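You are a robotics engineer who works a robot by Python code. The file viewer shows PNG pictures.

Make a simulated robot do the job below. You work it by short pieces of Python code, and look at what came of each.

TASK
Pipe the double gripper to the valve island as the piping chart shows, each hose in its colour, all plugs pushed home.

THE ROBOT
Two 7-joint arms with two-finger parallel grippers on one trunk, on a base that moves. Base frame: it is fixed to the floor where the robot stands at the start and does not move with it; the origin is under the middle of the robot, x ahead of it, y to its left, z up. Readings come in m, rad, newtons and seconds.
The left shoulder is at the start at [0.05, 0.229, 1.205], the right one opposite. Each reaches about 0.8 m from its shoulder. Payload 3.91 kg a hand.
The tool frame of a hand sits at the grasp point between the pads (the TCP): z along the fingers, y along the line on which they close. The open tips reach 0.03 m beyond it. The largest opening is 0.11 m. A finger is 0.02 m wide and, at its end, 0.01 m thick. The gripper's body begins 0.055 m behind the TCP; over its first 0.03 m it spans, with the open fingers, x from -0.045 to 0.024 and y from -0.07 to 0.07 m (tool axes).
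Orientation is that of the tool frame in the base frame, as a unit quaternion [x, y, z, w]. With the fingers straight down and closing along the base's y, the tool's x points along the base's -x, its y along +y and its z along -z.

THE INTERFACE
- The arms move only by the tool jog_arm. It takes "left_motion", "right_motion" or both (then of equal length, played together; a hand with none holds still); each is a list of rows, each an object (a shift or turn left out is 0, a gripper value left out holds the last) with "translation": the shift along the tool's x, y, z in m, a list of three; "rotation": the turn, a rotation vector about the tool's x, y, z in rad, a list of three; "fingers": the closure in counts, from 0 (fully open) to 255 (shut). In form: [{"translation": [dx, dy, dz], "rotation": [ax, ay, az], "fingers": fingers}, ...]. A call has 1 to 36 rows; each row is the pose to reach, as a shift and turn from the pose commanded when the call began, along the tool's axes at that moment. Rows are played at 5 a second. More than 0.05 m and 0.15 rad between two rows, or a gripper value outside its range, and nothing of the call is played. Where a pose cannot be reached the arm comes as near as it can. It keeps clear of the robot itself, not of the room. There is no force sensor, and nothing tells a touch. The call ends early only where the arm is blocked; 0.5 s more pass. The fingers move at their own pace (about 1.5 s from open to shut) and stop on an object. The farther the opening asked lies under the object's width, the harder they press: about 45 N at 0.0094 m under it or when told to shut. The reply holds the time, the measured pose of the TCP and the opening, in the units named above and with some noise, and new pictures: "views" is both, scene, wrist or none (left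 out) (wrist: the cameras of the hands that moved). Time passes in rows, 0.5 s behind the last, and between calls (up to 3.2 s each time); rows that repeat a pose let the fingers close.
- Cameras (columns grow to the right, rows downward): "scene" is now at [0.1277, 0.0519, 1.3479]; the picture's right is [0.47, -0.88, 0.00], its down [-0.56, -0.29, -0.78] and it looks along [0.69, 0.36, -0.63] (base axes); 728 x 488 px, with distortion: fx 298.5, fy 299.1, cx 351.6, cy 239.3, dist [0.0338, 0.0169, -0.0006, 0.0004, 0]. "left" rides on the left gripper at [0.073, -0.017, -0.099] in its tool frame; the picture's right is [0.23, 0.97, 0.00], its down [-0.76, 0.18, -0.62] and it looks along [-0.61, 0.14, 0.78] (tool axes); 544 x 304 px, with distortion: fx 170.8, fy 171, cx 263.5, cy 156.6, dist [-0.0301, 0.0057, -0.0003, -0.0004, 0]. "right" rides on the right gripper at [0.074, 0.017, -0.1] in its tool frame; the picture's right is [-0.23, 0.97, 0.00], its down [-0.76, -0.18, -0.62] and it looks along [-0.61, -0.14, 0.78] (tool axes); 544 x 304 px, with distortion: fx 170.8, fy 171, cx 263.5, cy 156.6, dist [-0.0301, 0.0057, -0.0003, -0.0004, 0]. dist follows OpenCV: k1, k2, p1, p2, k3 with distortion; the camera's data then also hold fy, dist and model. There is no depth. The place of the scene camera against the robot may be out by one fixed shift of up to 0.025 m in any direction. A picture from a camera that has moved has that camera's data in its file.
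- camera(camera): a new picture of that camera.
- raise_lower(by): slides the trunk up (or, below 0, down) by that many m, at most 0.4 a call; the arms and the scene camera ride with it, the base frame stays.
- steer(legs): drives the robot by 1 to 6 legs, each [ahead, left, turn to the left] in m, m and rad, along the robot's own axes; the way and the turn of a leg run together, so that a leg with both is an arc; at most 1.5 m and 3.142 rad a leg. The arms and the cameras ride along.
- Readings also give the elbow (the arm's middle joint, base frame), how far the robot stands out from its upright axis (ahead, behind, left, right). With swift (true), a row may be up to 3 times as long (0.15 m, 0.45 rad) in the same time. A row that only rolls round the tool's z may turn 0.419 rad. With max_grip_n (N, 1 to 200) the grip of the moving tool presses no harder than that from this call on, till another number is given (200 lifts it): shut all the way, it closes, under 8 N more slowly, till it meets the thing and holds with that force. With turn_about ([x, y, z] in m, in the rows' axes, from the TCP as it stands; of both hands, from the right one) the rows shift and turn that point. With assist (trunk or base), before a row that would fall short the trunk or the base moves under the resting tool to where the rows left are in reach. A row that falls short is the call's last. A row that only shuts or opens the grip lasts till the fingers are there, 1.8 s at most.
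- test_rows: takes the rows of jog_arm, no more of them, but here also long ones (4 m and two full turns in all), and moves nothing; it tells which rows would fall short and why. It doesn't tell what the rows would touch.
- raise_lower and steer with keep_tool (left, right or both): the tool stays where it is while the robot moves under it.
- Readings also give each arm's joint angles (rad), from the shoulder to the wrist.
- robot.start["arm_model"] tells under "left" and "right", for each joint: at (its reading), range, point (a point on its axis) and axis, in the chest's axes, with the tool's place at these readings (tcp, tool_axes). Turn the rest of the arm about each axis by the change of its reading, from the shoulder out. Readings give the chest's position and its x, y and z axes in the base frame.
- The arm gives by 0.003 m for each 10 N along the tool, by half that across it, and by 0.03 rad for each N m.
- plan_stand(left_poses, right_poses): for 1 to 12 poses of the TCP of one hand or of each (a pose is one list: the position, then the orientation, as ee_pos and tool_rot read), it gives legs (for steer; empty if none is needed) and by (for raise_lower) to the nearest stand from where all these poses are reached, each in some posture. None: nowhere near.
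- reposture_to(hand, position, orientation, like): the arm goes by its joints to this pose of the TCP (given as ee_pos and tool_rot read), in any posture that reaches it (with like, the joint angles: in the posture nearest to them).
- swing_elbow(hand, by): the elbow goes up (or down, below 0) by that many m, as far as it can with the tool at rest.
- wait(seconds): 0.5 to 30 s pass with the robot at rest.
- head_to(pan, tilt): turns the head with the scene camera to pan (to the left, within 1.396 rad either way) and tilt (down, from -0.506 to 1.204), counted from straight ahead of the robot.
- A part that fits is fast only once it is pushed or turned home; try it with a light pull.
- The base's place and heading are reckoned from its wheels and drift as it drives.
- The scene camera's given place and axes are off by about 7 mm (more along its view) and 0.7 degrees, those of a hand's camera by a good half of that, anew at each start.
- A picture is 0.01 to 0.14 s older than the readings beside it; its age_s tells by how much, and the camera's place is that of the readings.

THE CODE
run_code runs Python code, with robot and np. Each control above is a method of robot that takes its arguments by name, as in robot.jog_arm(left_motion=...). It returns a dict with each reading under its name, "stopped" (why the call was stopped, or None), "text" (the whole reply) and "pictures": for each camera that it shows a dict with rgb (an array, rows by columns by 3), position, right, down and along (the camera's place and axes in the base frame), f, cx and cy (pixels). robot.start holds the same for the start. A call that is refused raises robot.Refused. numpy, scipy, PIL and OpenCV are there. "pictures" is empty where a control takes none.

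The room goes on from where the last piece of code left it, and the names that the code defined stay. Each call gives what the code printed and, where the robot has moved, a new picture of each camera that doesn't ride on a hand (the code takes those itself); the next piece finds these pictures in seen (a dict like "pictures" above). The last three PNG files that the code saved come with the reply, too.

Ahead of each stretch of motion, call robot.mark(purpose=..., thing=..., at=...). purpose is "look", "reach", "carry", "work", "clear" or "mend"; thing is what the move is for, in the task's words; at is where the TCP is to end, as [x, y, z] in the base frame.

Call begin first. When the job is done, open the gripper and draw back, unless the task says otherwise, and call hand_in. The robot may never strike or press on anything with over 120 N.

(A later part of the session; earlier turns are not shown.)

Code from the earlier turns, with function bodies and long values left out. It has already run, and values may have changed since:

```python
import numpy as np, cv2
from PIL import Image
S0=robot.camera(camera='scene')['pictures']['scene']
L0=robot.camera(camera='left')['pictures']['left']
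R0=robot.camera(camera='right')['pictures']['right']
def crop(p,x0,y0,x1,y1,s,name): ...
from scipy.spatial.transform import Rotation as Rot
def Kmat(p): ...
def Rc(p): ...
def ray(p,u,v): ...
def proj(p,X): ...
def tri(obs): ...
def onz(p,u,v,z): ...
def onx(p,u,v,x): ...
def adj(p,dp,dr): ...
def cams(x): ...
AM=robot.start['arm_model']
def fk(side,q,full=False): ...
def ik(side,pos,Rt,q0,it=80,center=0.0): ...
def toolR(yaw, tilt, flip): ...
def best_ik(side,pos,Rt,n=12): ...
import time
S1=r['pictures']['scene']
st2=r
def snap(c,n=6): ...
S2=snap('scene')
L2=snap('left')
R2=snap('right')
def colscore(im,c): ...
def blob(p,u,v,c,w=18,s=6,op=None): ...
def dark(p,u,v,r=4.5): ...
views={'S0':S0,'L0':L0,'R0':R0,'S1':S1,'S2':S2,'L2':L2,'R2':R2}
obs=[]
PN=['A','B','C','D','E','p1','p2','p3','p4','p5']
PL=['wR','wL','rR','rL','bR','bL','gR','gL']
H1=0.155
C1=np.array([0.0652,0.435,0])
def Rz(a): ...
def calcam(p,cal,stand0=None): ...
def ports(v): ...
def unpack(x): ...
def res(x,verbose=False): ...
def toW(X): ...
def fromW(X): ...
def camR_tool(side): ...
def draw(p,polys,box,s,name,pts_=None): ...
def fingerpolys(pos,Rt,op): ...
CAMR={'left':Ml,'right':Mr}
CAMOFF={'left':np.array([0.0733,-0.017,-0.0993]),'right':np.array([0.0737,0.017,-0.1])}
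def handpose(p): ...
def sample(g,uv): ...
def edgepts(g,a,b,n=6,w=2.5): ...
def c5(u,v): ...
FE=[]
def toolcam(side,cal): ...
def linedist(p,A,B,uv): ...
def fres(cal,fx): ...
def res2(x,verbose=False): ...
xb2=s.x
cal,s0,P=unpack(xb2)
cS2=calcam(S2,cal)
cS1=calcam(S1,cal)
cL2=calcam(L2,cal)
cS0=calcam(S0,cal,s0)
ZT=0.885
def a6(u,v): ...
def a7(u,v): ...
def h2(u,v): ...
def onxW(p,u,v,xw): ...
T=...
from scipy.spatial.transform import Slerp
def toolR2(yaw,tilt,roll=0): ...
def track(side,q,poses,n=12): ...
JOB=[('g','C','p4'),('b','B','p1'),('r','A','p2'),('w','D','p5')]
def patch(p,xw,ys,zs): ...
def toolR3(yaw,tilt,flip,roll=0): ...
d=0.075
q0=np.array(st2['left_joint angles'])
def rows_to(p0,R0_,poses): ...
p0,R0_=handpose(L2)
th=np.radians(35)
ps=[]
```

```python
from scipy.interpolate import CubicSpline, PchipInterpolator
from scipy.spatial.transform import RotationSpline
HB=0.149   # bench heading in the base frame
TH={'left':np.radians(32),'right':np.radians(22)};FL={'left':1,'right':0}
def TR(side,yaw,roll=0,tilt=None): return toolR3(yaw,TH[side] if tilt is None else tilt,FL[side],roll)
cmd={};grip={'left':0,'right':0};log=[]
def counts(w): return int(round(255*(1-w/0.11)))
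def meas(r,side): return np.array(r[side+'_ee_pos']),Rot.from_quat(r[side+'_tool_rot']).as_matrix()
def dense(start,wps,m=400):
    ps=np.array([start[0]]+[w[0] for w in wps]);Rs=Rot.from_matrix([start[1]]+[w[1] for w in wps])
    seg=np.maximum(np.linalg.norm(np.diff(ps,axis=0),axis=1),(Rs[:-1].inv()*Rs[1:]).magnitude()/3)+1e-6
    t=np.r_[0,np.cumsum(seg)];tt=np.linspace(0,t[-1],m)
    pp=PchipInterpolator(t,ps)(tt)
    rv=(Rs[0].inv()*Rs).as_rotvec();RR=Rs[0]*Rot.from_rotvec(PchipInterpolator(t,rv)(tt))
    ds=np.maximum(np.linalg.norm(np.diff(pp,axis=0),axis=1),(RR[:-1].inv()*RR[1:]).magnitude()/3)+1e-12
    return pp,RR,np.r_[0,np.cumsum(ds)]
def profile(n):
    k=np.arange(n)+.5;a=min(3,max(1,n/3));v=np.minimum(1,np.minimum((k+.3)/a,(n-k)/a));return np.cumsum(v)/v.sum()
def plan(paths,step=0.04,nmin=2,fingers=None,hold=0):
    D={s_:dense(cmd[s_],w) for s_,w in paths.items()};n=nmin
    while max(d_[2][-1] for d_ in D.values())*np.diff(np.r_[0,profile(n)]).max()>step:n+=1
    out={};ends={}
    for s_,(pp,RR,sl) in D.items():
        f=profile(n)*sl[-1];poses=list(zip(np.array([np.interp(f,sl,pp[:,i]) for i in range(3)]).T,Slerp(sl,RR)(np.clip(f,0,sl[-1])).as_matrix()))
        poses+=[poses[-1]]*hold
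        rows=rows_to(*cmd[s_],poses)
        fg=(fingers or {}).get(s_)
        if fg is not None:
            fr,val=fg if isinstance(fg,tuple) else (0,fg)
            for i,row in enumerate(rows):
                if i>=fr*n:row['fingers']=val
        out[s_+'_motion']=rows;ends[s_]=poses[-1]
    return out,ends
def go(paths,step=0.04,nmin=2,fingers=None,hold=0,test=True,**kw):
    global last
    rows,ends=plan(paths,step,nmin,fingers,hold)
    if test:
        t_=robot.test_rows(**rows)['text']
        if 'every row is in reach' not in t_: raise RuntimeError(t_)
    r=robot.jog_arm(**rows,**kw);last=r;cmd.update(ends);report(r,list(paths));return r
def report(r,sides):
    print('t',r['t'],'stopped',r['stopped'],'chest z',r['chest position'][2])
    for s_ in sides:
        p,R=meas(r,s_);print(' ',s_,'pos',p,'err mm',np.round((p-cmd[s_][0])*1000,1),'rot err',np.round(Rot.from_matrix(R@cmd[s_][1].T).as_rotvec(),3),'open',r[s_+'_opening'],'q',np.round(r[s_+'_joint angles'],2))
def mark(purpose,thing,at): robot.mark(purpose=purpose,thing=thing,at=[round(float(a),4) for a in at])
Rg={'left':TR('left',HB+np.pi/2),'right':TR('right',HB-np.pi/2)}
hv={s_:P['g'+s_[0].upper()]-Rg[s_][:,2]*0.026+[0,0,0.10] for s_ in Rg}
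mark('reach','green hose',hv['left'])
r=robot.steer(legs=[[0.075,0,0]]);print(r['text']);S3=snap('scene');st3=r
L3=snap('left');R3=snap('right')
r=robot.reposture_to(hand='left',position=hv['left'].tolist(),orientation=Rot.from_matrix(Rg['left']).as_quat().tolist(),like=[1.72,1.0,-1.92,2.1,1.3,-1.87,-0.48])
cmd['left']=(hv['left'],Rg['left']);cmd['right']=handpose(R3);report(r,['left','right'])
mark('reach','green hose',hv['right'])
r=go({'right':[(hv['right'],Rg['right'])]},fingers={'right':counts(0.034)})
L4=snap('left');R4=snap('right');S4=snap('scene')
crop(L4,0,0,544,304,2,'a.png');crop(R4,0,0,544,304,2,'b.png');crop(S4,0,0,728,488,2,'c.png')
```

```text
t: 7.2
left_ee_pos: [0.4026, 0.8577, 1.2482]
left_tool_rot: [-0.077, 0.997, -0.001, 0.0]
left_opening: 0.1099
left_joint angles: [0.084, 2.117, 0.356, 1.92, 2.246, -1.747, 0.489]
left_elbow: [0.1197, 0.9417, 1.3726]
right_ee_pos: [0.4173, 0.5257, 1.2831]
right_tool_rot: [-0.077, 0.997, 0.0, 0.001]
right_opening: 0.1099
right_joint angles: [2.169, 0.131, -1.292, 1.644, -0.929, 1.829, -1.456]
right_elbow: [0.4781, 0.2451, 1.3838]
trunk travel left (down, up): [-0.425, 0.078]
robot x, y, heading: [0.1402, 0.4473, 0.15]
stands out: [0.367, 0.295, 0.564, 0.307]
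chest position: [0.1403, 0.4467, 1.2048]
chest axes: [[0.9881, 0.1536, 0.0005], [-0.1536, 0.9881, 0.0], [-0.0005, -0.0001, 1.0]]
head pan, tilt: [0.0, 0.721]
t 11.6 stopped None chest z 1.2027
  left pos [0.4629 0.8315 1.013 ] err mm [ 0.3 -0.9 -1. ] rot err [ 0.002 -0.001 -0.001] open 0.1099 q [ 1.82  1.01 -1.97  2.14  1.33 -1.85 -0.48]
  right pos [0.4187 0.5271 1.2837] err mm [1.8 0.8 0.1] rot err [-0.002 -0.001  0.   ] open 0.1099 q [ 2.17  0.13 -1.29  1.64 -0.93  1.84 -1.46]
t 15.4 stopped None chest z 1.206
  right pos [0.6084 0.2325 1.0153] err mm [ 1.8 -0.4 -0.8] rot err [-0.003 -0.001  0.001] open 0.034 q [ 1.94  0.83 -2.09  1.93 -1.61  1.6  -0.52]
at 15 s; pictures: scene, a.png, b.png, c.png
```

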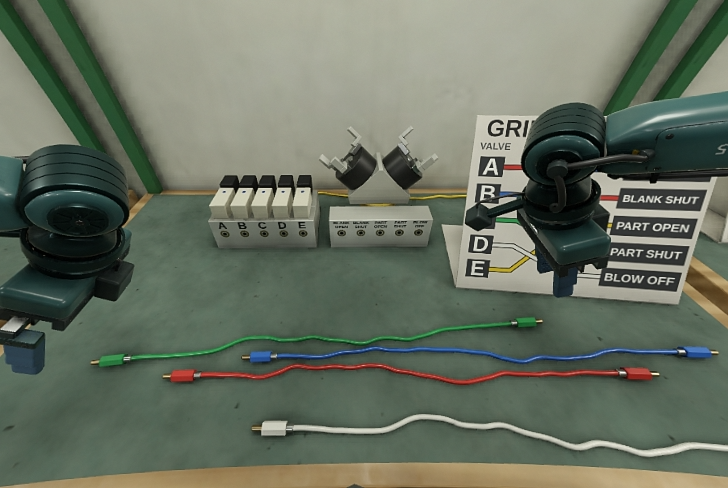

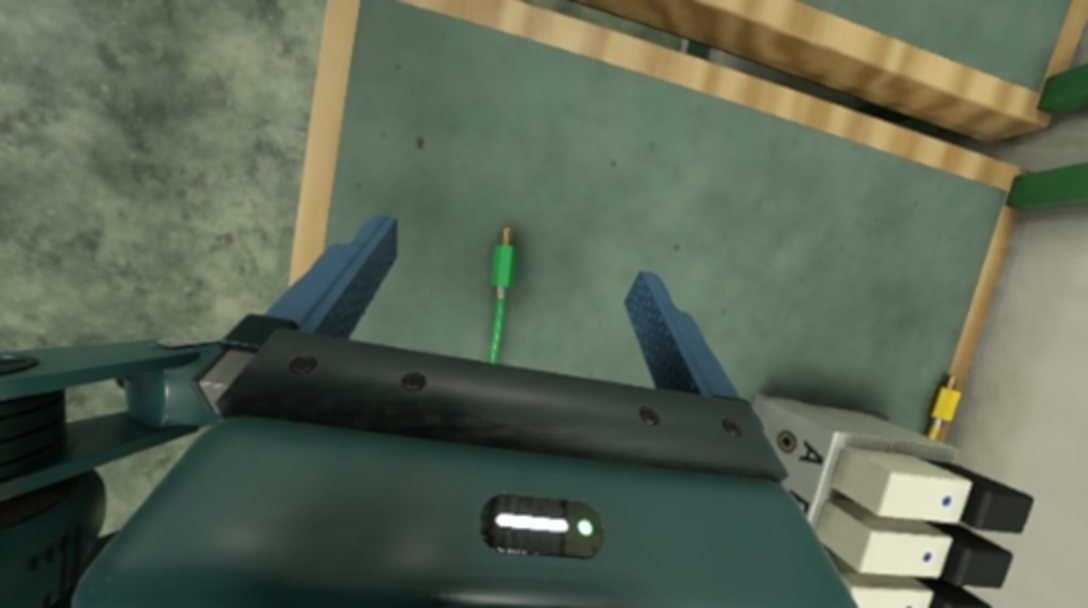

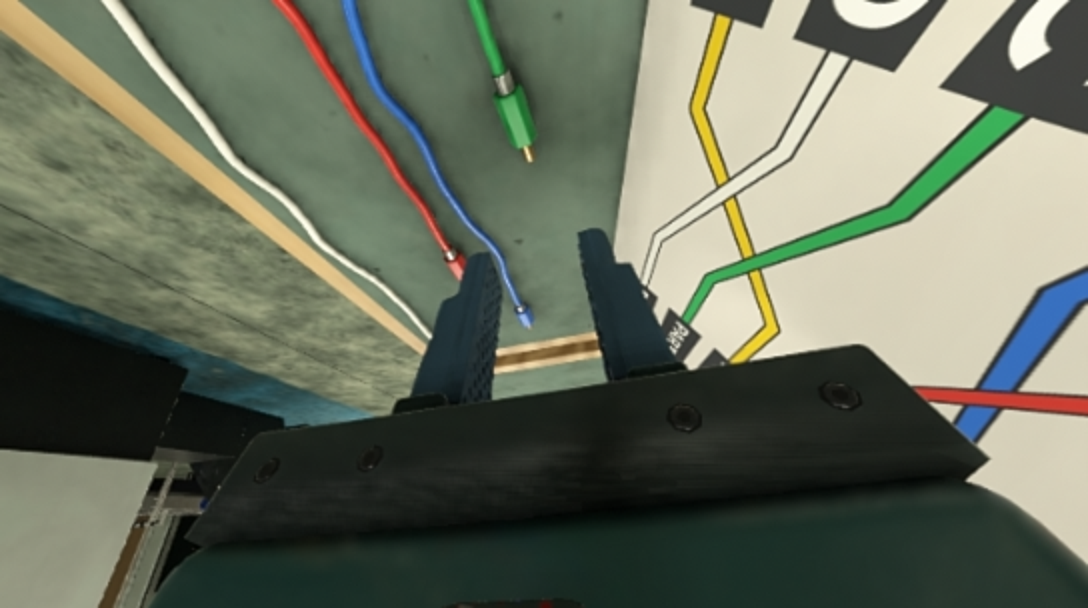

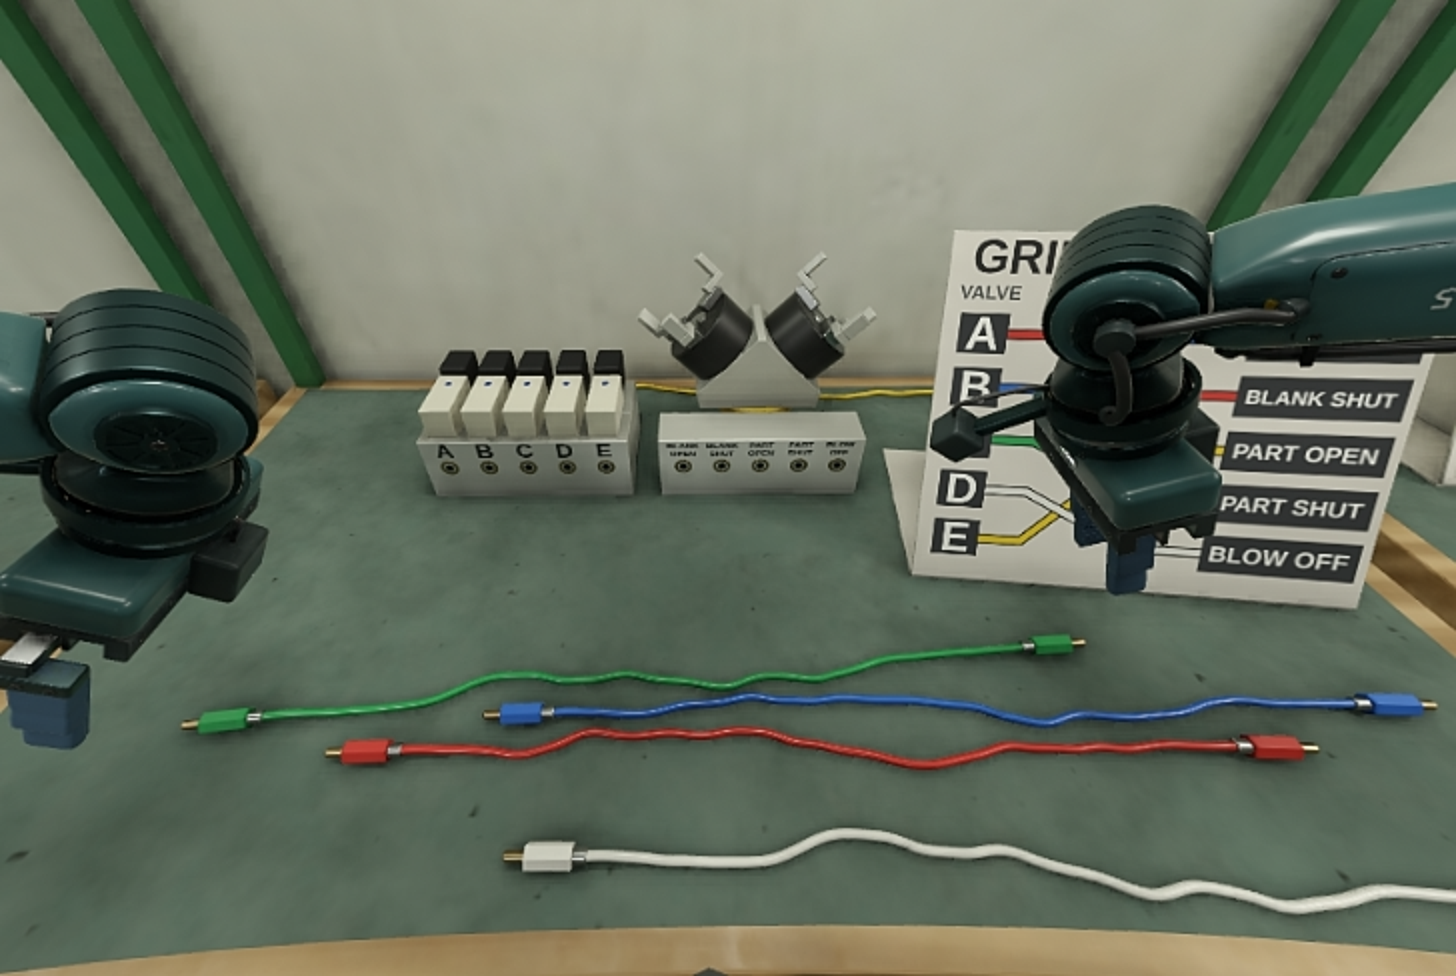

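```python
def mosaic(items,name):
    ims=[cv2.resize((p['rgb'] if isinstance(p,dict) else p)[y0:y1,x0:x1],None,fx=s,fy=s,interpolation=cv2.INTER_CUBIC) for p,(x0,y0,x1,y1),s in items]
    hcat(ims,name)
def hcat(ims,name):
    H=max(i.shape[0] for i in ims);Image.fromarray(np.hstack([np.pad(i,((0,H-i.shape[0]),(0,6),(0,0))) for i in ims])).save(name)
mosaic([(L4,(232,105,272,165),12),(R4,(238,26,278,86),12),(L4,(452,175,492,235),12)],'a.png')
mosaic([(S4,(245,410,305,450),12),(S4,(610,355,670,395),12)],'b.png')
crop(L4,364,180,544,304,7,'c.png')
```

```text
at 15 s; pictures: a.png, b.png, c.png
```

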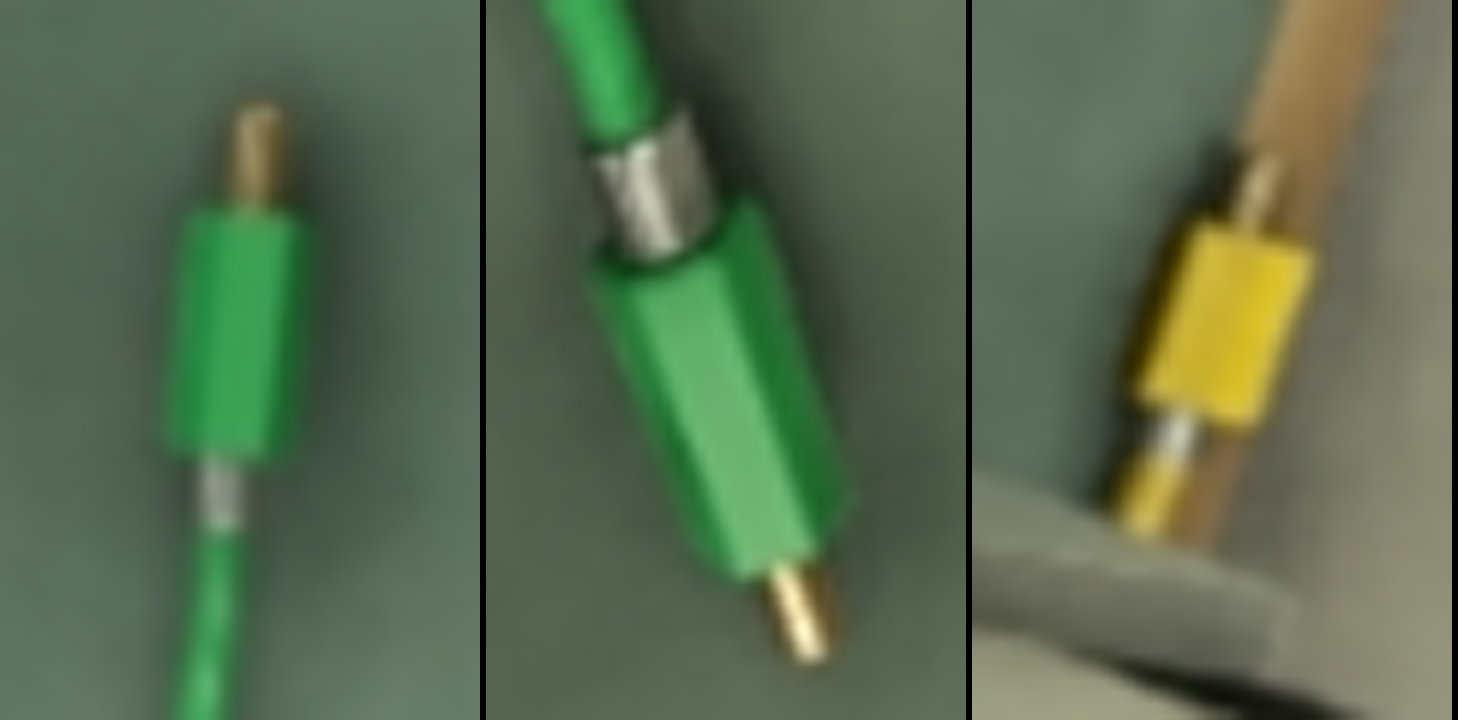

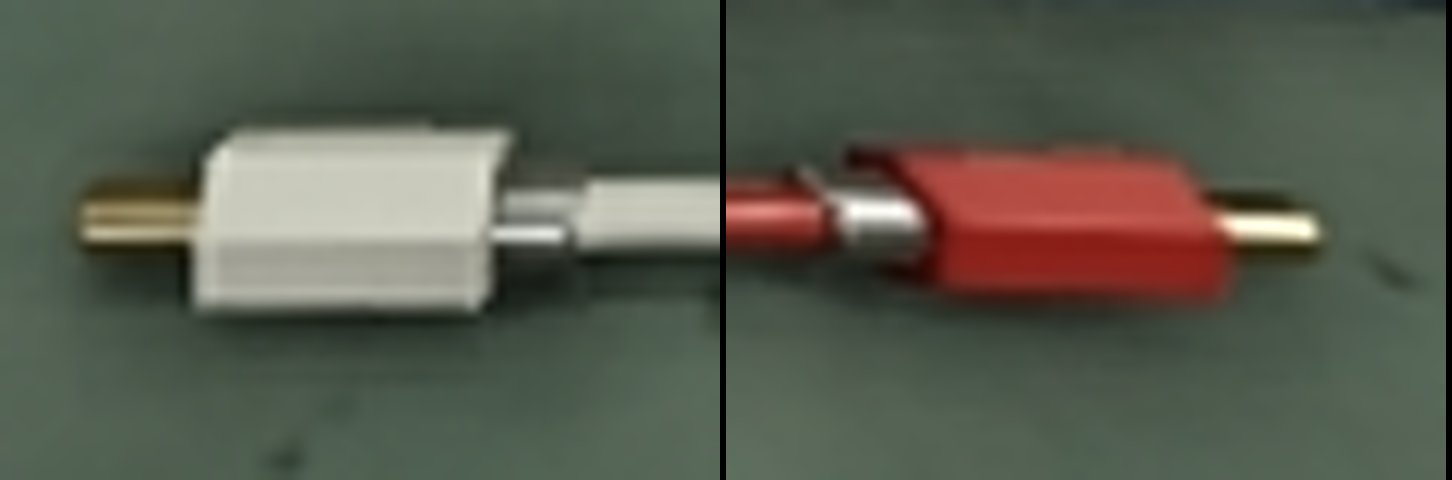

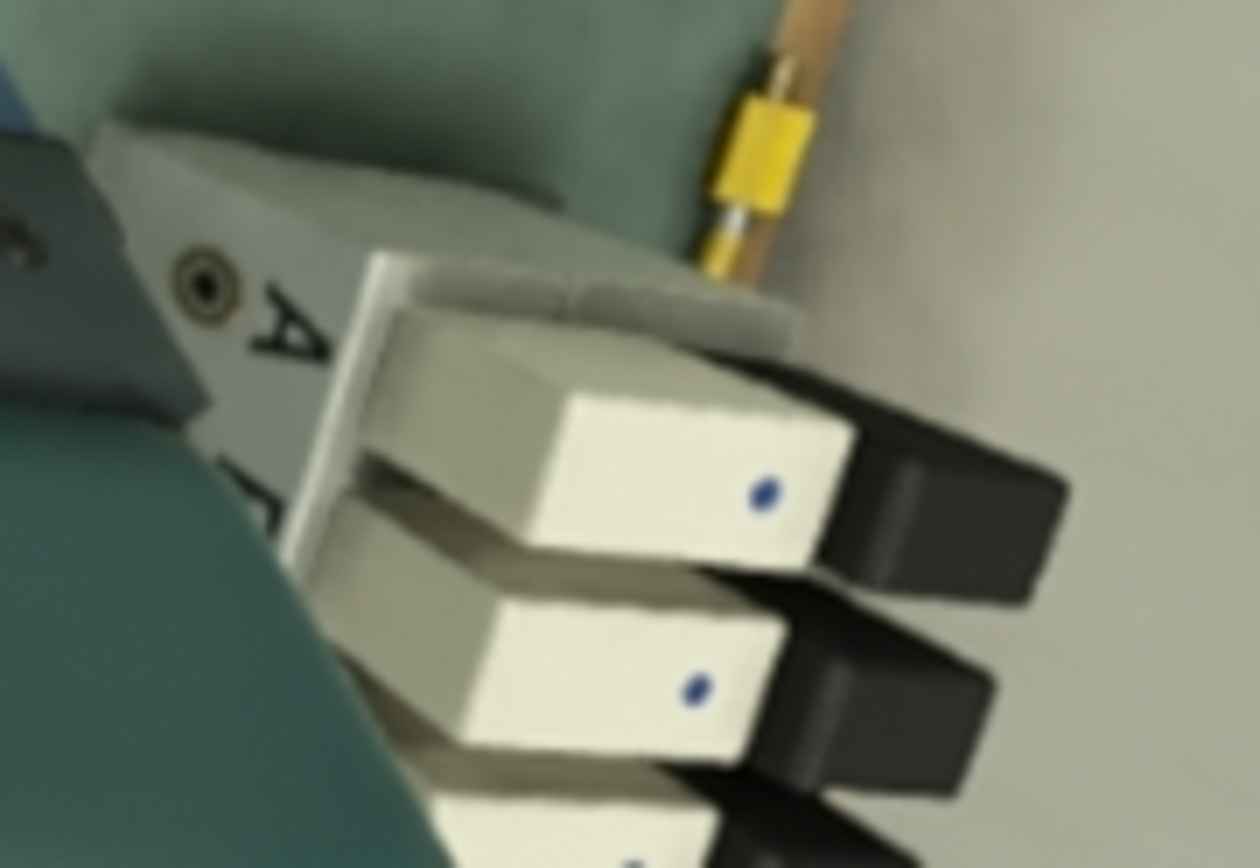

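```python
DIM=dict(Lb=0.030,af=0.014,Ls=0.013,ds=0.006,Lf=0.010,df=0.008,dh=0.006)
def prism(c,R,x0,x1,across,n,ph=0):
    a=ph+np.pi/2+np.arange(n)*2*np.pi/n
    N=np.vstack([np.c_[np.zeros(n),np.cos(a),np.sin(a)],[1,0,0],[-1,0,0]]);D=np.r_[np.full(n,across/2),x1,-x0]
    Nw=N@R.T;return Nw,D+Nw@c
def box(c,R,lo,hi):
    N=np.vstack([np.eye(3),-np.eye(3)]);D=np.r_[hi,-np.array(lo)];Nw=N@R.T;return Nw,D+Nw@c
def plugsolids(c,R,D=None):
    D=D or DIM;h=D['Lb']/2
    return [prism(c,R,-h,h,D['af'],6),prism(c,R,h,h+D['Ls'],D['ds']*.985,10),prism(c,R,-h-D['Lf'],-h,D['df']*.985,10),prism(c,R,-h-D['Lf']-.03,-h-D['Lf'],D['dh']*.98,8)]
def fingersolids(pos,Rt,op):
    out=[]
    for sg in(-1,1):
        for (t,z0,z1) in((0.010,0.005,0.03),(0.016,-0.055,0.005)):
            ys=sorted([sg*(op/2+.0003),sg*(op/2+.0003+t)]);out.append(box(pos,Rt,[-.01,ys[0],z0],[.01,ys[1],z1]))
    return out
def cast(o,dirs,solids):
    best=np.full(len(dirs),np.inf,np.float32);lab=np.zeros(len(dirs),np.int32);k=1
    for N,D in solids:
        den=dirs@N.T.astype(np.float32);t=(D-N@o).astype(np.float32)/np.where(np.abs(den)<1e-9,1e-9,den)
        ti=np.where(den<0,t,-np.inf);f=ti.argmax(1);tin=ti[np.arange(len(f)),f];tout=np.where(den>=0,t,np.inf).min(1)
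        hit=(tin<tout)&(tin>0)&(tin<best);best[hit]=tin[hit];lab[hit]=k+f[hit];k+=len(D)
    return lab,k
def plugR(yaw,pitch=0,roll=0):return Rot.from_euler('ZYX',[yaw,-pitch,roll]).as_matrix()
BLUR={'left':0.85,'right':0.55,'scene':0.5}
class Patch:
    def __init__(s,p,c,R,extra=(),ss=4,mar=4.0,back=0.004):
        s.p=p;s.ss=ss;s.extra=list(extra);h=DIM['Lb']/2
        cs=[c+R@np.array([x_,r_*np.cos(a),r_*np.sin(a)]) for x_,r_ in((h+DIM['Ls'],.003),(h,.008),(-h,.008),(-h-DIM['Lf']-back,.003)) for a in np.arange(8)*np.pi/4]
        uv=proj(p,np.array(cs));H,W=p['rgb'].shape[:2]
        s.x0,s.y0=np.maximum(np.floor(uv.min(0)-mar-2).astype(int),0);s.x1,s.y1=np.minimum(np.ceil(uv.max(0)+mar+3).astype(int),[W,H])
        s.w,s.h=s.x1-s.x0,s.y1-s.y0
        m=np.zeros((s.h,s.w),np.uint8);cv2.fillConvexPoly(m,cv2.convexHull(np.round(uv-[s.x0,s.y0]).astype(np.int32)),1)
        s.m=cv2.distanceTransform(1-m,cv2.DIST_L2,3)<=mar
        U,V=np.meshgrid((np.arange(s.w*ss)+.5)/ss-.5+s.x0,(np.arange(s.h*ss)+.5)/ss-.5+s.y0)
        s.act=np.kron(cv2.dilate(s.m.astype(np.uint8),np.ones((5,5),np.uint8)),np.ones((ss,ss),np.uint8)).ravel()>0
        n=cv2.undistortPoints(np.c_[U.ravel(),V.ravel()][s.act][:,None],Kmat(p),np.array(p['dist'],float))[:,0]
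        s.dirs=(np.c_[n,np.ones(len(n))]@Rc(p).T).astype(np.float32)
        s.I=p['rgb'][s.y0:s.y1,s.x0:s.x1].astype(np.float32);yy,xx=np.mgrid[:s.h,:s.w];s.xx=xx/s.w-.5;s.yy=yy/s.h-.5
        s.pix=((np.arange(s.h*ss)//ss)[:,None]*s.w+(np.arange(s.w*ss)//ss)[None]).ravel()[s.act]
    def model(s,c,R,D=None,blur=None):
        lab,k=cast(s.p['position'],s.dirs,plugsolids(c,R,D)+s.extra)
        M=(np.bincount(s.pix*k+lab,minlength=s.h*s.w*k).reshape(s.h,s.w,k)/s.ss**2).astype(np.float32)
        use=np.nonzero(M.sum((0,1))>0.05)[0];pl=M[...,1:43].sum(2);M=M[...,use]
        M=cv2.GaussianBlur(M,(0,0),blur or BLUR[s.p['cam']]);bg=M[...,0];sh=cv2.GaussianBlur(pl,(0,0),3)
        ex=[bg*s.xx,bg*s.yy,bg*sh,bg*sh*s.xx,bg*sh*s.yy,bg*s.xx*s.yy,bg*s.xx**2,bg*s.yy**2]
        A=np.concatenate([M,np.stack(ex,2)],2);Am=A[s.m].astype(float);mu=s.I[s.m].mean(0)
        co=np.linalg.solve(Am.T@Am+0.01*np.eye(A.shape[2]),Am.T@(s.I[s.m]-mu));s.syn=A@co+mu
        e=(s.syn-s.I)[s.m];lum=e.mean(1,keepdims=True)
        return np.c_[lum*0.8,e-lum].ravel()
    def show(s,sc=8):
        return cv2.resize(np.hstack([s.I,np.where(s.m[...,None],s.syn,0)]).clip(0,255).astype(np.uint8),None,fx=sc,fy=sc,interpolation=cv2.INTER_CUBIC)
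def gn(f,x,steps,it=8,prior=None):
    x=np.array(x,float);steps=np.array(steps,float);r=f(x)
    for i in range(it):
        J=np.array([(f(x+np.eye(len(x))[j]*steps[j])-f(x-np.eye(len(x))[j]*steps[j]))/2 for j in range(len(x))]).T
        Hs=J.T@J;dx=-np.linalg.solve(Hs+1e-3*np.diag(np.diag(Hs))+1e-6*np.eye(len(x)),J.T@r);ok=False
        for a in(2,1,.4):
            r2=f(x+a*dx*steps)
            if r2@r2<r@r:x=x+a*dx*steps;r=r2;ok=True;break
        if not ok or np.abs(a*dx).max()<0.05:break
    f(x);return x,np.sqrt(np.mean(r**2))
def fitplug(p,c0,yaw,pitch=0,roll=0,extra=(),free=('yaw',),passes=2):
    c=np.array(c0,float)
    for k in range(passes):
        pt=Patch(p,c,plugR(yaw,pitch,roll),extra,mar=6 if k<passes-1 else 3.5)
        v=c-p['position'];dist=np.linalg.norm(v);v/=dist;e1=np.cross(v,p['down']);e1/=np.linalg.norm(e1);e2=np.cross(v,e1)
        def dec(x):
            d_=dict(zip(free,x[2:]));return c+e1*x[0]+e2*x[1]+v*d_.get('depth',0),yaw+d_.get('yaw',0),pitch+d_.get('pitch',0),roll+d_.get('roll',0)
        def f(x):
            a=dec(x);return pt.model(a[0],plugR(*a[1:]))
        px=dist/p['f'];st=[.3*px,.3*px]+[{'yaw':.02,'pitch':.03,'roll':.06,'depth':dist*.015}[n] for n in free]
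        x,rms=gn(f,np.zeros(len(st)),st);c,yaw,pitch,roll=dec(x)
    return dict(c=c,yaw=yaw,pitch=pitch,roll=roll,rms=rms,pt=pt,uv=proj(p,c)[0])
t0=time.time()
cL4,cR4,cS4=[calcam(p,cal) for p in(L4,R4,S4)]
F=[fitplug(cL4,P['gL'],HB+np.pi/2),fitplug(cR4,P['gR'],HB-np.pi/2),fitplug(cS4,P['wL'],HB+np.pi/2),fitplug(cS4,P['rR'],HB-np.pi/2)]
for f in F:print(f['c'],f['yaw'],f['rms'],f['uv'])
print(time.time()-t0)
keys=['Lb','af','Ls','ds','Lf','df']
for f in F:
    pt=f['pt'];R=plugR(f['yaw'])
    def ff(x):
        D=dict(DIM);D.update(zip(keys,x[:6]));return pt.model(f['c']+R[:,0]*x[6]+R[:,1]*x[7],R,D,x[8])
    x,rms=gn(ff,[DIM[k] for k in keys]+[0,0,BLUR[pt.p['cam']]],[.0005]*8+[.08]);print(x*1000,rms)
hcat([f['pt'].show(6) for f in F],'a.png');print(time.time()-t0)
```

```text
[0.4587 0.8473 0.8919] 1.812705263657195 2.1225102947937944 [251.6172 132.5563]
[0.6064 0.2249 0.891 ] -1.3467162519734717 4.5497467513450145 [257.4058  58.1594]
[0.4037 0.5823 0.8918] 1.6988582040318088 4.376095974313567 [274.3618 427.662 ]
[0.5459 0.1032 0.89  ] -1.405032390543806 5.7282002790853985 [634.7342 373.1757]
3.8338913917541504
[  28.9958   13.7282   13.3117    6.1117    9.117     9.7383   -0.0211   -0.0573 1187.4921] 1.5354379278626447
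[ 28.6879  13.1196  13.1286   5.3955   9.175    7.3819  -0.3072  -0.0232 835.3582] 2.9606461409221883
[ 29.9815  13.5827  12.9808   5.8477   8.4981   7.2903  -0.0462   0.0332 386.1913] 3.9040541898609504
[ 29.1072  13.0765  14.3622   3.4895   9.1703   7.2226  -0.0647  -0.0009 731.6821] 4.030022343055733
12.063029766082764
at 15 s; pictures: none, as the robot has not moved
```

View /workdir/runs/start0/a.png

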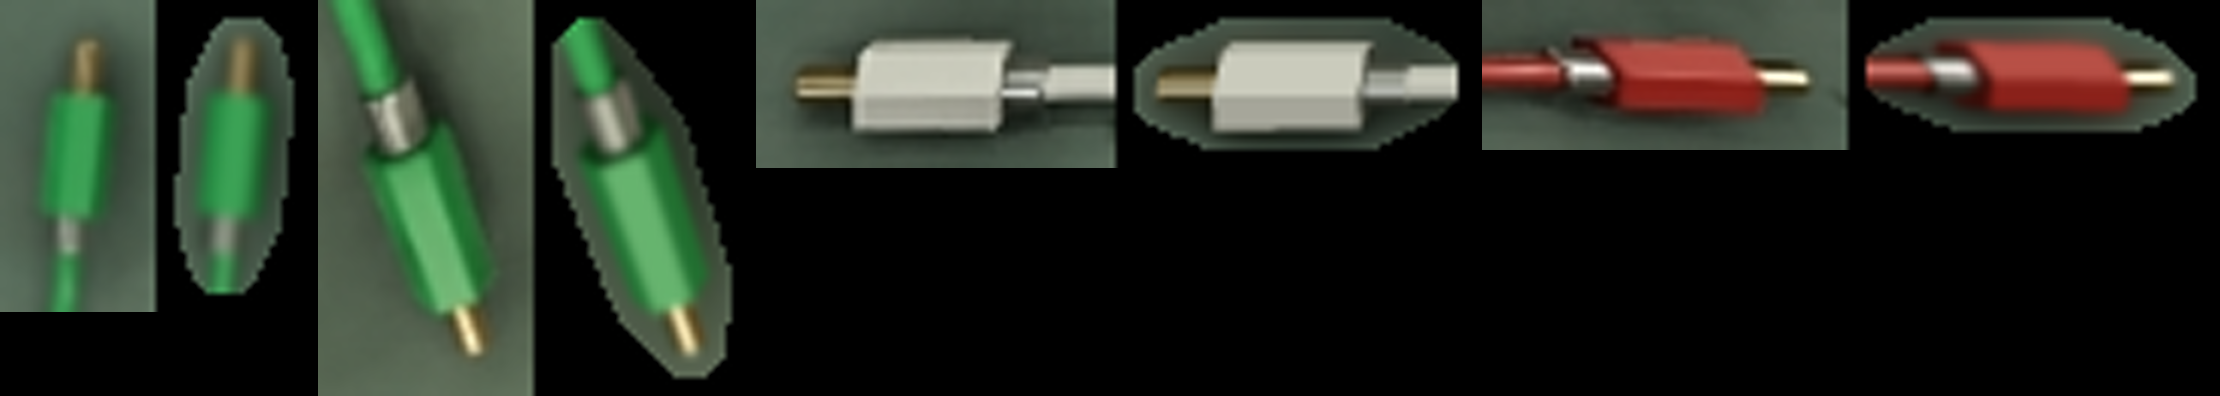

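```python
DIM.update(Lb=0.029,af=0.0135,Ls=0.013,ds=0.006,Lf=0.009,df=0.0075);BLUR.update(left=1.15,right=0.8,scene=0.5)
VW={};OB={};YAW={}
def addview(n,p,stand):VW[n]=(p,stand);OB.setdefault(n,{})
for n,p in views.items():addview(n,p,0 if n[1]=='0' else 1)
for n,p in dict(S3=S3,L3=L3,R3=R3,S4=S4,L4=L4,R4=R4).items():addview(n,p,2)
for n,k,u,v in obs:OB[n][k]=(u,v,0.3)
def rod(v):return Rot.from_rotvec(v).as_matrix()
STC={0:np.zeros(3),1:C1,2:np.array([0.14,0.447,0])}
par=dict(scene=cal['scene'].copy(),left=cal['left'].copy(),right=cal['right'].copy(),st0=s0.copy(),st1=np.zeros(3),ports=xb2[24:32].copy(),zp=np.array([0.892]),fx=np.zeros(4))
for k in PL:par[k]=P[k][:2].copy()
def vcam(n,par_=None):
    q=par_ or par;p,st=VW[n];c=q[p['cam']];R=Rc(p);pos=p['position']+R@c[:3];R=R@rod(c[3:6])
    if p['cam']=='scene':pos=pos+Rz(0 if st==0 else H1)@c[6:9]
    if 'v'+n in q:pos=pos+q['v'+n][:3];R=rod(q['v'+n][3:])@R
    if 'st%d'%st in q:
        a=q['st%d'%st];Q=Rz(a[2]);pos=Q@(pos-STC[st])+STC[st]+[a[0],a[1],0];R=Q@R
    o=dict(p);o['position']=pos;o['right'],o['down'],o['along']=R.T;return o
def points(q=None):
    q=q or par;o=ports(q['ports'])
    for k in q:
        if len(k)>=2 and k[0] in'wrbgy' and k[1] in'LR':o[k]=np.r_[q[k],q['zp'][0]]
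        if k.startswith('x_'):o[k]=q[k]
    return o
FEn=[(side,k,cv2.undistortPoints(uv[:,None].astype(float),Kmat(L2),np.array(L2['dist'],float))[:,0],op) for side,k,uv,op in FE]
def fres2(q):
    r=[];fx=q['fx']
    for side,(sg,kind),n_,op in FEn:
        y=sg*(op/2+fx[0]);c=q[side];o=CAMOFF[side]+CAMR[side]@c[:3];R=CAMR[side]@rod(c[3:6])
        if kind=='end':A,B=np.array([.01,y,.03+fx[1]]),np.array([-.01,y,.03+fx[1]])
        else:A,B=np.array([-.01+fx[2],y,.03]),np.array([-.01+fx[2]+fx[3],y,-.02])
        n=np.cross(A-o,B-o);n/=np.linalg.norm(n);dd=np.c_[n_,np.ones(len(n_))];dd/=np.linalg.norm(dd,axis=1)[:,None]
        r+=list(dd@(R.T@n)*171/0.6)
    return r+list(fx/[0.0005,0.0007,0.0005,0.001])
def fproj(p,X):
    c=(X-p['position'])@Rc(p);x_,y_=c[:,0]/c[:,2],c[:,1]/c[:,2];k1,k2,p1,p2,_=p['dist'];r2=x_*x_+y_*y_;f=1+k1*r2+k2*r2*r2
    return np.c_[p['f']*(x_*f+2*p1*x_*y_+p2*(r2+2*x_*x_))+p['cx'],p['fy']*(y_*f+p1*(r2+2*y_*y_)+2*p2*x_*y_)+p['cy']]
from scipy.sparse import lil_matrix
def bundle(verbose=True):
    for n in VW:
        if OB[n] and 'v'+n not in par:par['v'+n]=np.zeros(6)
    ks=list(par);ix=np.cumsum([0]+[len(par[k]) for k in ks]);vs=[n for n in VW if OB[n]]
    ar={n:(list(OB[n]),np.array(list(OB[n].values()))) for n in vs}
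    un=lambda x:{k:x[ix[i]:ix[i+1]] for i,k in enumerate(ks)}
    def f(x):
        q=un(x);Pn=points(q);r=[]
        for n in vs:
            kk,a=ar[n];e=(fproj(vcam(n,q),np.array([Pn[k] for k in kk]))-a[:,:2])/a[:,2:3];r.append(e.ravel());r.append(q['v'+n]/([.0005]*3+[.001]*3))
        sg=np.array([.003,.003,.01,.007,.007,.007])
        r+=[q['scene']/np.r_[sg*1.7,[.012]*3],q['left']/sg,q['right']/sg,(q['ports'][6:7]-0.04)/0.00005,fres2(q)]+[q[k]/0.01 for k in q if k.startswith('st')]
        return np.concatenate(r)
    x0=np.concatenate([par[k] for k in ks]);nr=len(f(x0));sp=lil_matrix((nr,len(x0)),dtype=int)
    for i,k in enumerate(ks):
        if not k.startswith('v'):sp[:,ix[i]:ix[i+1]]=1
    o=0
    for n in vs:
        m=2*len(ar[n][0])+6;i=ks.index('v'+n);sp[o:o+m,ix[i]:ix[i+1]]=1;o+=m
    from scipy.optimize._numdiff import approx_derivative,group_columns
    gr=group_columns(sp.tocsr());x=x0
    for it in range(3):
        J=approx_derivative(f,x,method='2-point',abs_step=1e-6,sparsity=(sp.tocsr(),gr)).toarray();Hs=J.T@J+1e-3*np.eye(len(x));x=x-np.linalg.solve(Hs,J.T@f(x))
    par.update({k:v.copy() for k,v in un(x).items()});sd=un(np.sqrt(np.diag(np.linalg.inv(Hs))));Pn=points()
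    if verbose:
        print('chi2',(f(x)**2).sum(),'dof',nr-len(x))
        for n in vs:
            for k,(u,v,s_) in OB[n].items():
                e=fproj(vcam(n),Pn[k][None])[0]-[u,v]
                if np.hypot(*e)>2.5*s_:print(' out',n,k,e)
        for k in('left','right','ports','zp'):print(k,par[k],'sd',sd[k])
    return sd
def seeplug(n,k,sig=0.15,extra=(),yaw=None):
    c=vcam(n);y0=yaw if yaw is not None else np.median(list(YAW[k].values())) if k in YAW else HB+(np.pi/2 if k[1]=='L' else -np.pi/2)
    f=fitplug(c,points()[k],y0,extra=extra);OB[n][k]=(*f['uv'],sig);YAW.setdefault(k,{})[n]=f['yaw'];return f
def seeport(n,k,sig=0.2,rad=None):
    c=vcam(n);X=points()[k];uv=proj(c,X)[0];rad=rad or 0.0098*c['f']/np.dot(X-c['position'],c['along']);u,v=dark(c,*uv,rad);OB[n][k]=(u,v,sig);return np.array([u,v])-uv
t0=time.time()
for n,kk in {'S4':['gL','rL','bL','wL','gR','bR','rR'],'S2':['gL','rL','bL','wL','gR','bR','rR'],'S0':PL,'S1':['gL','rL','bL','wL'],'L4':['gL'],'R4':['gR'],'L2':['wL','rL','bL','gL'],'R2':['wL','rL','bL','gL','wR','rR','bR']}.items():
    for k in kk:seeplug(n,k,0.15 if n in('S4','L4','R4') else 0.2)
print([np.round(seeport('S4',k),1) for k in PN],seeport('L4','A',rad=7.5))
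print(time.time()-t0);sd=bundle();print(time.time()-t0)
P=points()
for k in PL:print(k,P[k],sd[k],{n:round(v,3) for n,v in YAW[k].items()})
print({k:np.round(par[k]*1000,1) for k in('vL4','vR4','vS4','st0','st1')})
```

```text
[array([-0.2,  0.2]), array([-0.2,  0.1]), array([-0.3,  0.2]), array([-0.2,  0.3]), array([-0.2,  0.2]), array([-0.5,  0. ]), array([-0.4, -0.1]), array([-0.2,  0. ]), array([-0.2, -0. ]), array([-0.5, -0.1])] [-2.6132 -2.2956]
19.968745470046997
chi2 111.81906125061718 dof 246
 out R0 wL [-0.8418  0.2464]
left [ 0.003   0.0014 -0.0099 -0.0002  0.003  -0.0007] sd [0.0003 0.0008 0.0009 0.0023 0.0014 0.0014]
right [-0.0022 -0.0007  0.0088  0.0018 -0.0135  0.0035] sd [0.0003 0.0007 0.0008 0.0019 0.0014 0.0013]
ports [0.7288 0.7134 0.1508 0.7646 0.4757 0.1488 0.04   0.9217] sd [0.0008 0.0007 0.0034 0.0007 0.0008 0.0036 0.     0.0014]
zp [0.8885] sd [0.0013]
20.24739098548889
wR [ 0.4837 -0.052   0.8885] [0.0009 0.0014] {'S0': np.float64(-1.444), 'R2': np.float64(-1.425)}
wL [0.4012 0.5852 0.8885] [0.0005 0.0006] {'S4': np.float64(1.7), 'S2': np.float64(1.706), 'S0': np.float64(1.686), 'S1': np.float64(1.701), 'L2': np.float64(1.69), 'R2': np.float64(1.696)}
rR [0.5437 0.1008 0.8885] [0.0007 0.0011] {'S4': np.float64(-1.404), 'S2': np.float64(-1.413), 'S0': np.float64(-1.415), 'R2': np.float64(-1.428)}
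rL [0.4489 0.7346 0.8885] [0.0005 0.0006] {'S4': np.float64(1.714), 'S2': np.float64(1.726), 'S0': np.float64(1.689), 'S1': np.float64(1.714), 'L2': np.float64(1.727), 'R2': np.float64(1.725)}
bR [0.5931 0.0038 0.8885] [0.0008 0.0013] {'S4': np.float64(-1.385), 'S2': np.float64(-1.4), 'S0': np.float64(-1.38), 'R2': np.float64(-1.417)}
bL [0.489  0.6362 0.8885] [0.0005 0.0006] {'S4': np.float64(1.729), 'S2': np.float64(1.727), 'S0': np.float64(1.728), 'S1': np.float64(1.711), 'L2': np.float64(1.735), 'R2': np.float64(1.73)}
gR [0.6066 0.2248 0.8885] [0.0005 0.001 ] {'S4': np.float64(-1.372), 'S2': np.float64(-1.328), 'S0': np.float64(-1.334), 'R4': np.float64(-1.347)}
gL [0.459  0.8478 0.8885] [0.0006 0.0006] {'S4': np.float64(1.797), 'S2': np.float64(1.802), 'S0': np.float64(1.776), 'S1': np.float64(1.797), 'L4': np.float64(1.819), 'L2': np.float64(1.781), 'R2': np.float64(1.815)}
{'vL4': array([-0.1, -0.3,  0.6, -0.4, -0.5, -0.1]), 'vR4': array([ 0.3, -0.1,  0. , -0.1, -0.3,  0.1]), 'vS4': array([-0.3,  0.3, -0.3, -0.5,  0.4, -0.1]), 'st0': array([0.9, 3.7, 5.2]), 'st1': array([-0.8,  1.2,  0.2])}
at 15 s; pictures: none, as the robot has not moved
```

```python
def ztab():return par['zp'][0]-DIM['af']/2
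def grasppose(side,c,yaw,clear=0.0012,xc=-0.007,tilt=None):
    th=TH[side] if tilt is None else tilt;R=TR(side,yaw,tilt=th);f=np.array([np.cos(yaw),np.sin(yaw),0])
    corner=np.r_[(c+f*xc)[:2],ztab()+clear];sg=-1 if FL[side] else 1
    return corner-R@np.array([0.01*sg,0,0.03]),R
def truehand(n):
    # hand pose of view n, with the fitted per-view correction
    p,st=VW[n];pos,Rt=handpose(p);v=par.get('v'+n,np.zeros(6));Q=rod(v[3:])
    return p['position']+v[:3]+Q@(pos-p['position']),Q@Rt
for s_,n in(('left','L4'),('right','R4')):
    hp=truehand(n);print(s_,(hp[0]-cmd[s_][0])*1000,Rot.from_matrix(hp[1]@cmd[s_][1].T).as_rotvec())
G={'left':grasppose('left',P['gL'],1.808,0.003),'right':grasppose('right',P['gR'],-1.347,0.003)}
mark('reach','green hose plugs',G['left'][0])
r=go({s_:[(G[s_][0]+[0,0,0.04],G[s_][1]),G[s_]] for s_ in G},step=0.022,fingers={'left':counts(0.032),'right':counts(0.032)})
L5=snap('left');R5=snap('right');addview('L5',L5,2);addview('R5',R5,2)
ims=[]
for s_,n,k in(('left','L5','gL'),('right','R5','gR')):
    hp=handpose(VW[n][0]);print(s_,(hp[0]-cmd[s_][0])*1000,Rot.from_matrix(hp[1]@cmd[s_][1].T).as_rotvec())
    f=seeplug(n,k,0.15,extra=fingersolids(*hp,r[s_+'_opening']));print(f['c']-P[k],f['yaw'],f['rms']);ims.append(f['pt'].show(8))
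hcat(ims,'c.png');crop(L5,0,0,544,304,2,'a.png');crop(R5,0,0,544,304,2,'b.png')
```

```text
left [ 0.4711 -0.0035  0.3213] [ 0.0019 -0.0017 -0.    ]
right [ 0.7292 -0.8585  0.1171] [ 0.0001 -0.0017  0.0006]
t 17.3 stopped None chest z 1.2131
  left pos [0.4624 0.834  0.9138] err mm [ 0.   0.2 -1.7] rot err [ 0.004 -0.     0.003] open 0.0318 q [ 1.56  0.93 -2.04  2.    1.16 -1.67 -0.34]
  right pos [0.6059 0.2349 0.9151] err mm [ 1.2  1.4 -1.3] rot err [-0.004 -0.001  0.003] open 0.0318 q [ 1.71  0.77 -2.16  1.88 -1.83  1.41 -0.48]
left [-0.2464 -1.6495 -1.9335] [0.0042 0.0013 0.0009]
[-0.0005 -0.0009 -0.0001] 1.8121871730231058 3.8002017812796316
right [ 0.6742  1.4373 -1.1494] [-0.0039  0.      0.0058]
[-0.0001  0.0008 -0.001 ] -1.3376901882488483 3.9044104849566947
at 17 s; pictures: scene, c.png, a.png, b.png
```

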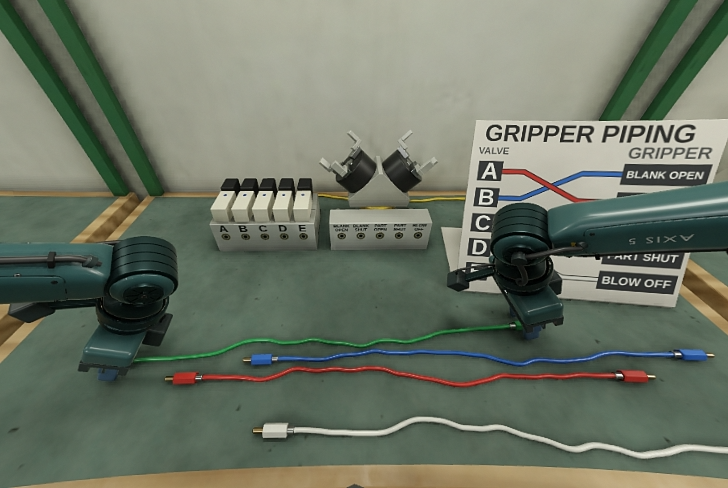

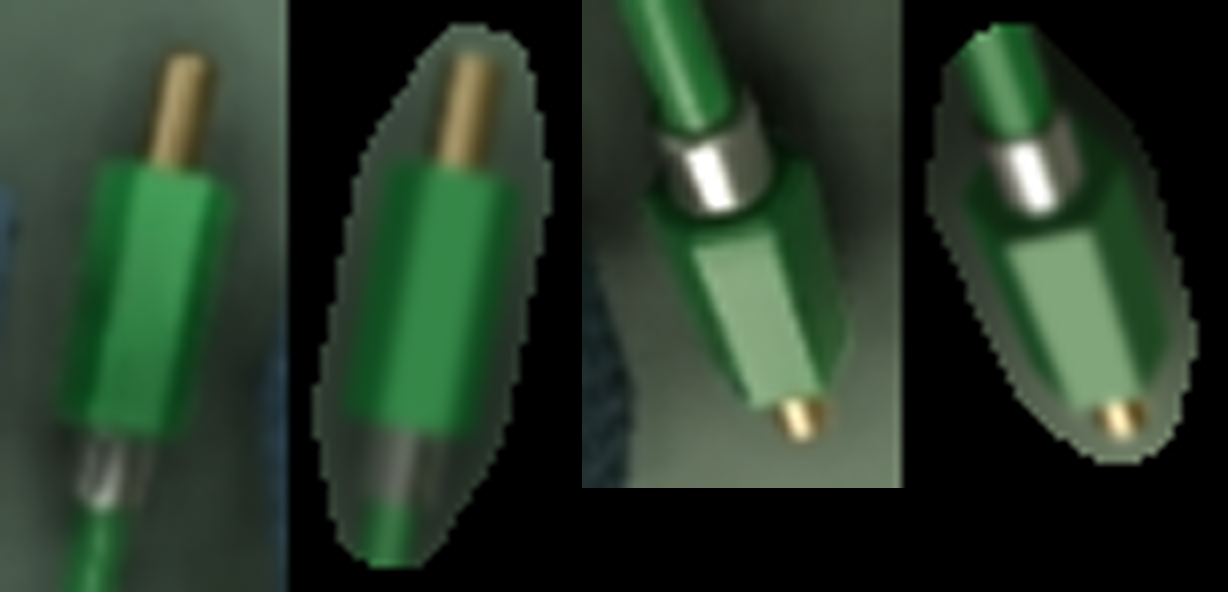

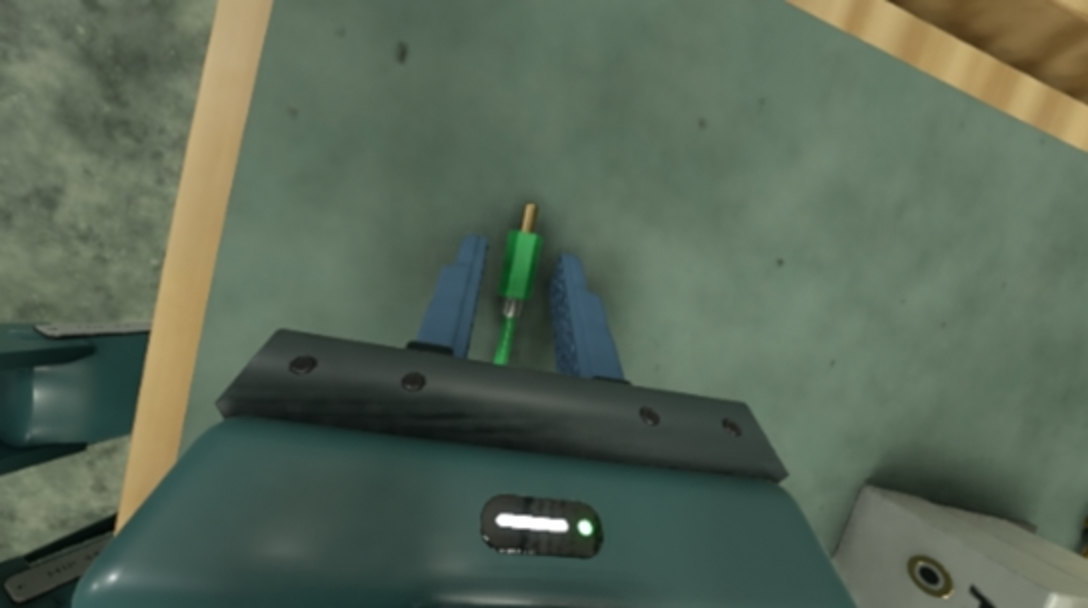

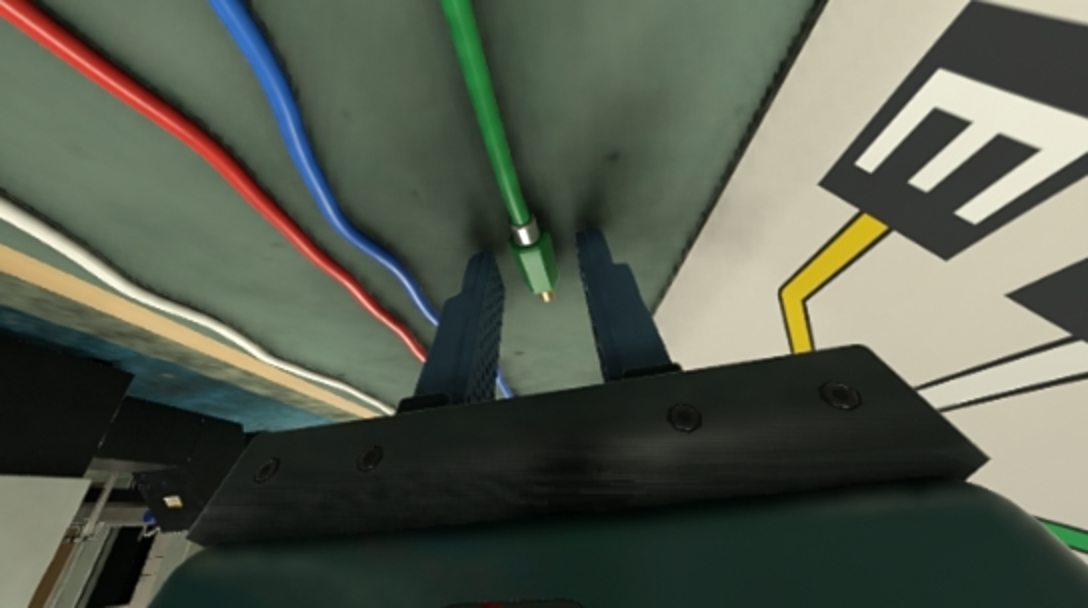

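```python
def speck(n,k,u,v,r=3.5,sig=0.2):
    p=VW[n][0];q=dict(p);q['rgb']=np.repeat(p['rgb'][...,1:2],3,2);uv=dark(q,u,v,r);OB[n][k]=(*uv,sig)
    if k not in par:par[k]=onz(vcam(n),*uv,ztab())
for k,a,b in(('x_1',(419.5,143),(402,52)),('x_2',(613,163),(702,124)),('x_3',(677,247),(780,262)),('x_4',(359,186),(293,113))):
    speck('L4',k,*h2(*a),r=4 if k=='x_1' else 3);speck('L5',k,*h2(*b),r=6 if k=='x_1' else 4)
speck('R4','x_5',*h2(519,242));speck('R5','x_5',*h2(519,353),r=3,sig=0.3)
print(seeport('L5','A',rad=13))
sd=bundle();P=points()
for k in P:
    if k.startswith('x_'):print(k,P[k],sd[k])
print(ztab(),{k:np.round(par[k]*1000,1) for k in('vL4','vR4','vL5','vR5')})
for s_,n,k in(('left','L5','gL'),('right','R5','gR')):
    hp=truehand(n);print(s_,'plug in tool',(P[k]-hp[0])@hp[1],'corner clear',(hp[0]+hp[1]@[0.01*(-1 if FL[s_] else 1),0,.03])[2]-ztab(),(hp[0]-cmd[s_][0])*1000)
```

```text
[-1.4961  0.8497]
chi2 119.81396457439897 dof 257
 out R0 wL [-0.9013  0.2598]
left [ 0.0031  0.0012 -0.0089  0.0004  0.0027 -0.0008] sd [0.0003 0.0007 0.0008 0.0022 0.0013 0.0013]
right [-0.0022 -0.0007  0.0097  0.0026 -0.0138  0.0033] sd [0.0003 0.0007 0.0007 0.0017 0.0013 0.0012]
ports [0.7287 0.7129 0.1511 0.7646 0.4751 0.1488 0.04   0.9202] sd [0.0006 0.0006 0.0033 0.0006 0.0007 0.0036 0.     0.001 ]
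zp [0.887] sd [0.001]
x_1 [0.372  0.9117 0.8769] [0.0009 0.001  0.0023]
x_2 [0.5137 0.9521 0.8776] [0.0008 0.0011 0.0019]
x_3 [0.5887 0.9108 0.8779] [0.0012 0.0008 0.0017]
x_4 [0.3402 0.8668 0.8766] [0.0012 0.0007 0.0023]
x_5 [0.5981 0.1159 0.8803] [0.0005 0.0019 0.0015]
0.8802384504273446 {'vL4': array([-0.1, -0.6,  0.5, -0.6, -0.4, -0.8]), 'vR4': array([ 0.3,  0.2, -0.1,  0.2, -0.3,  0.3]), 'vL5': array([ 0.2,  0.5,  0.1,  0.2, -0.2,  0.9]), 'vR5': array([-0. , -0.3,  0.4, -0.3,  0. , -0.2])}
left plug in tool [-0.0012  0.0001  0.0308] corner clear 0.002725401480332179 [ 0.0251 -1.1299 -1.8638]
right plug in tool [ 0.0009 -0.0011  0.0306] corner clear 0.0038417309553121504 [ 0.6066  1.1424 -0.7213]
at 17 s; pictures: none, as the robot has not moved
```

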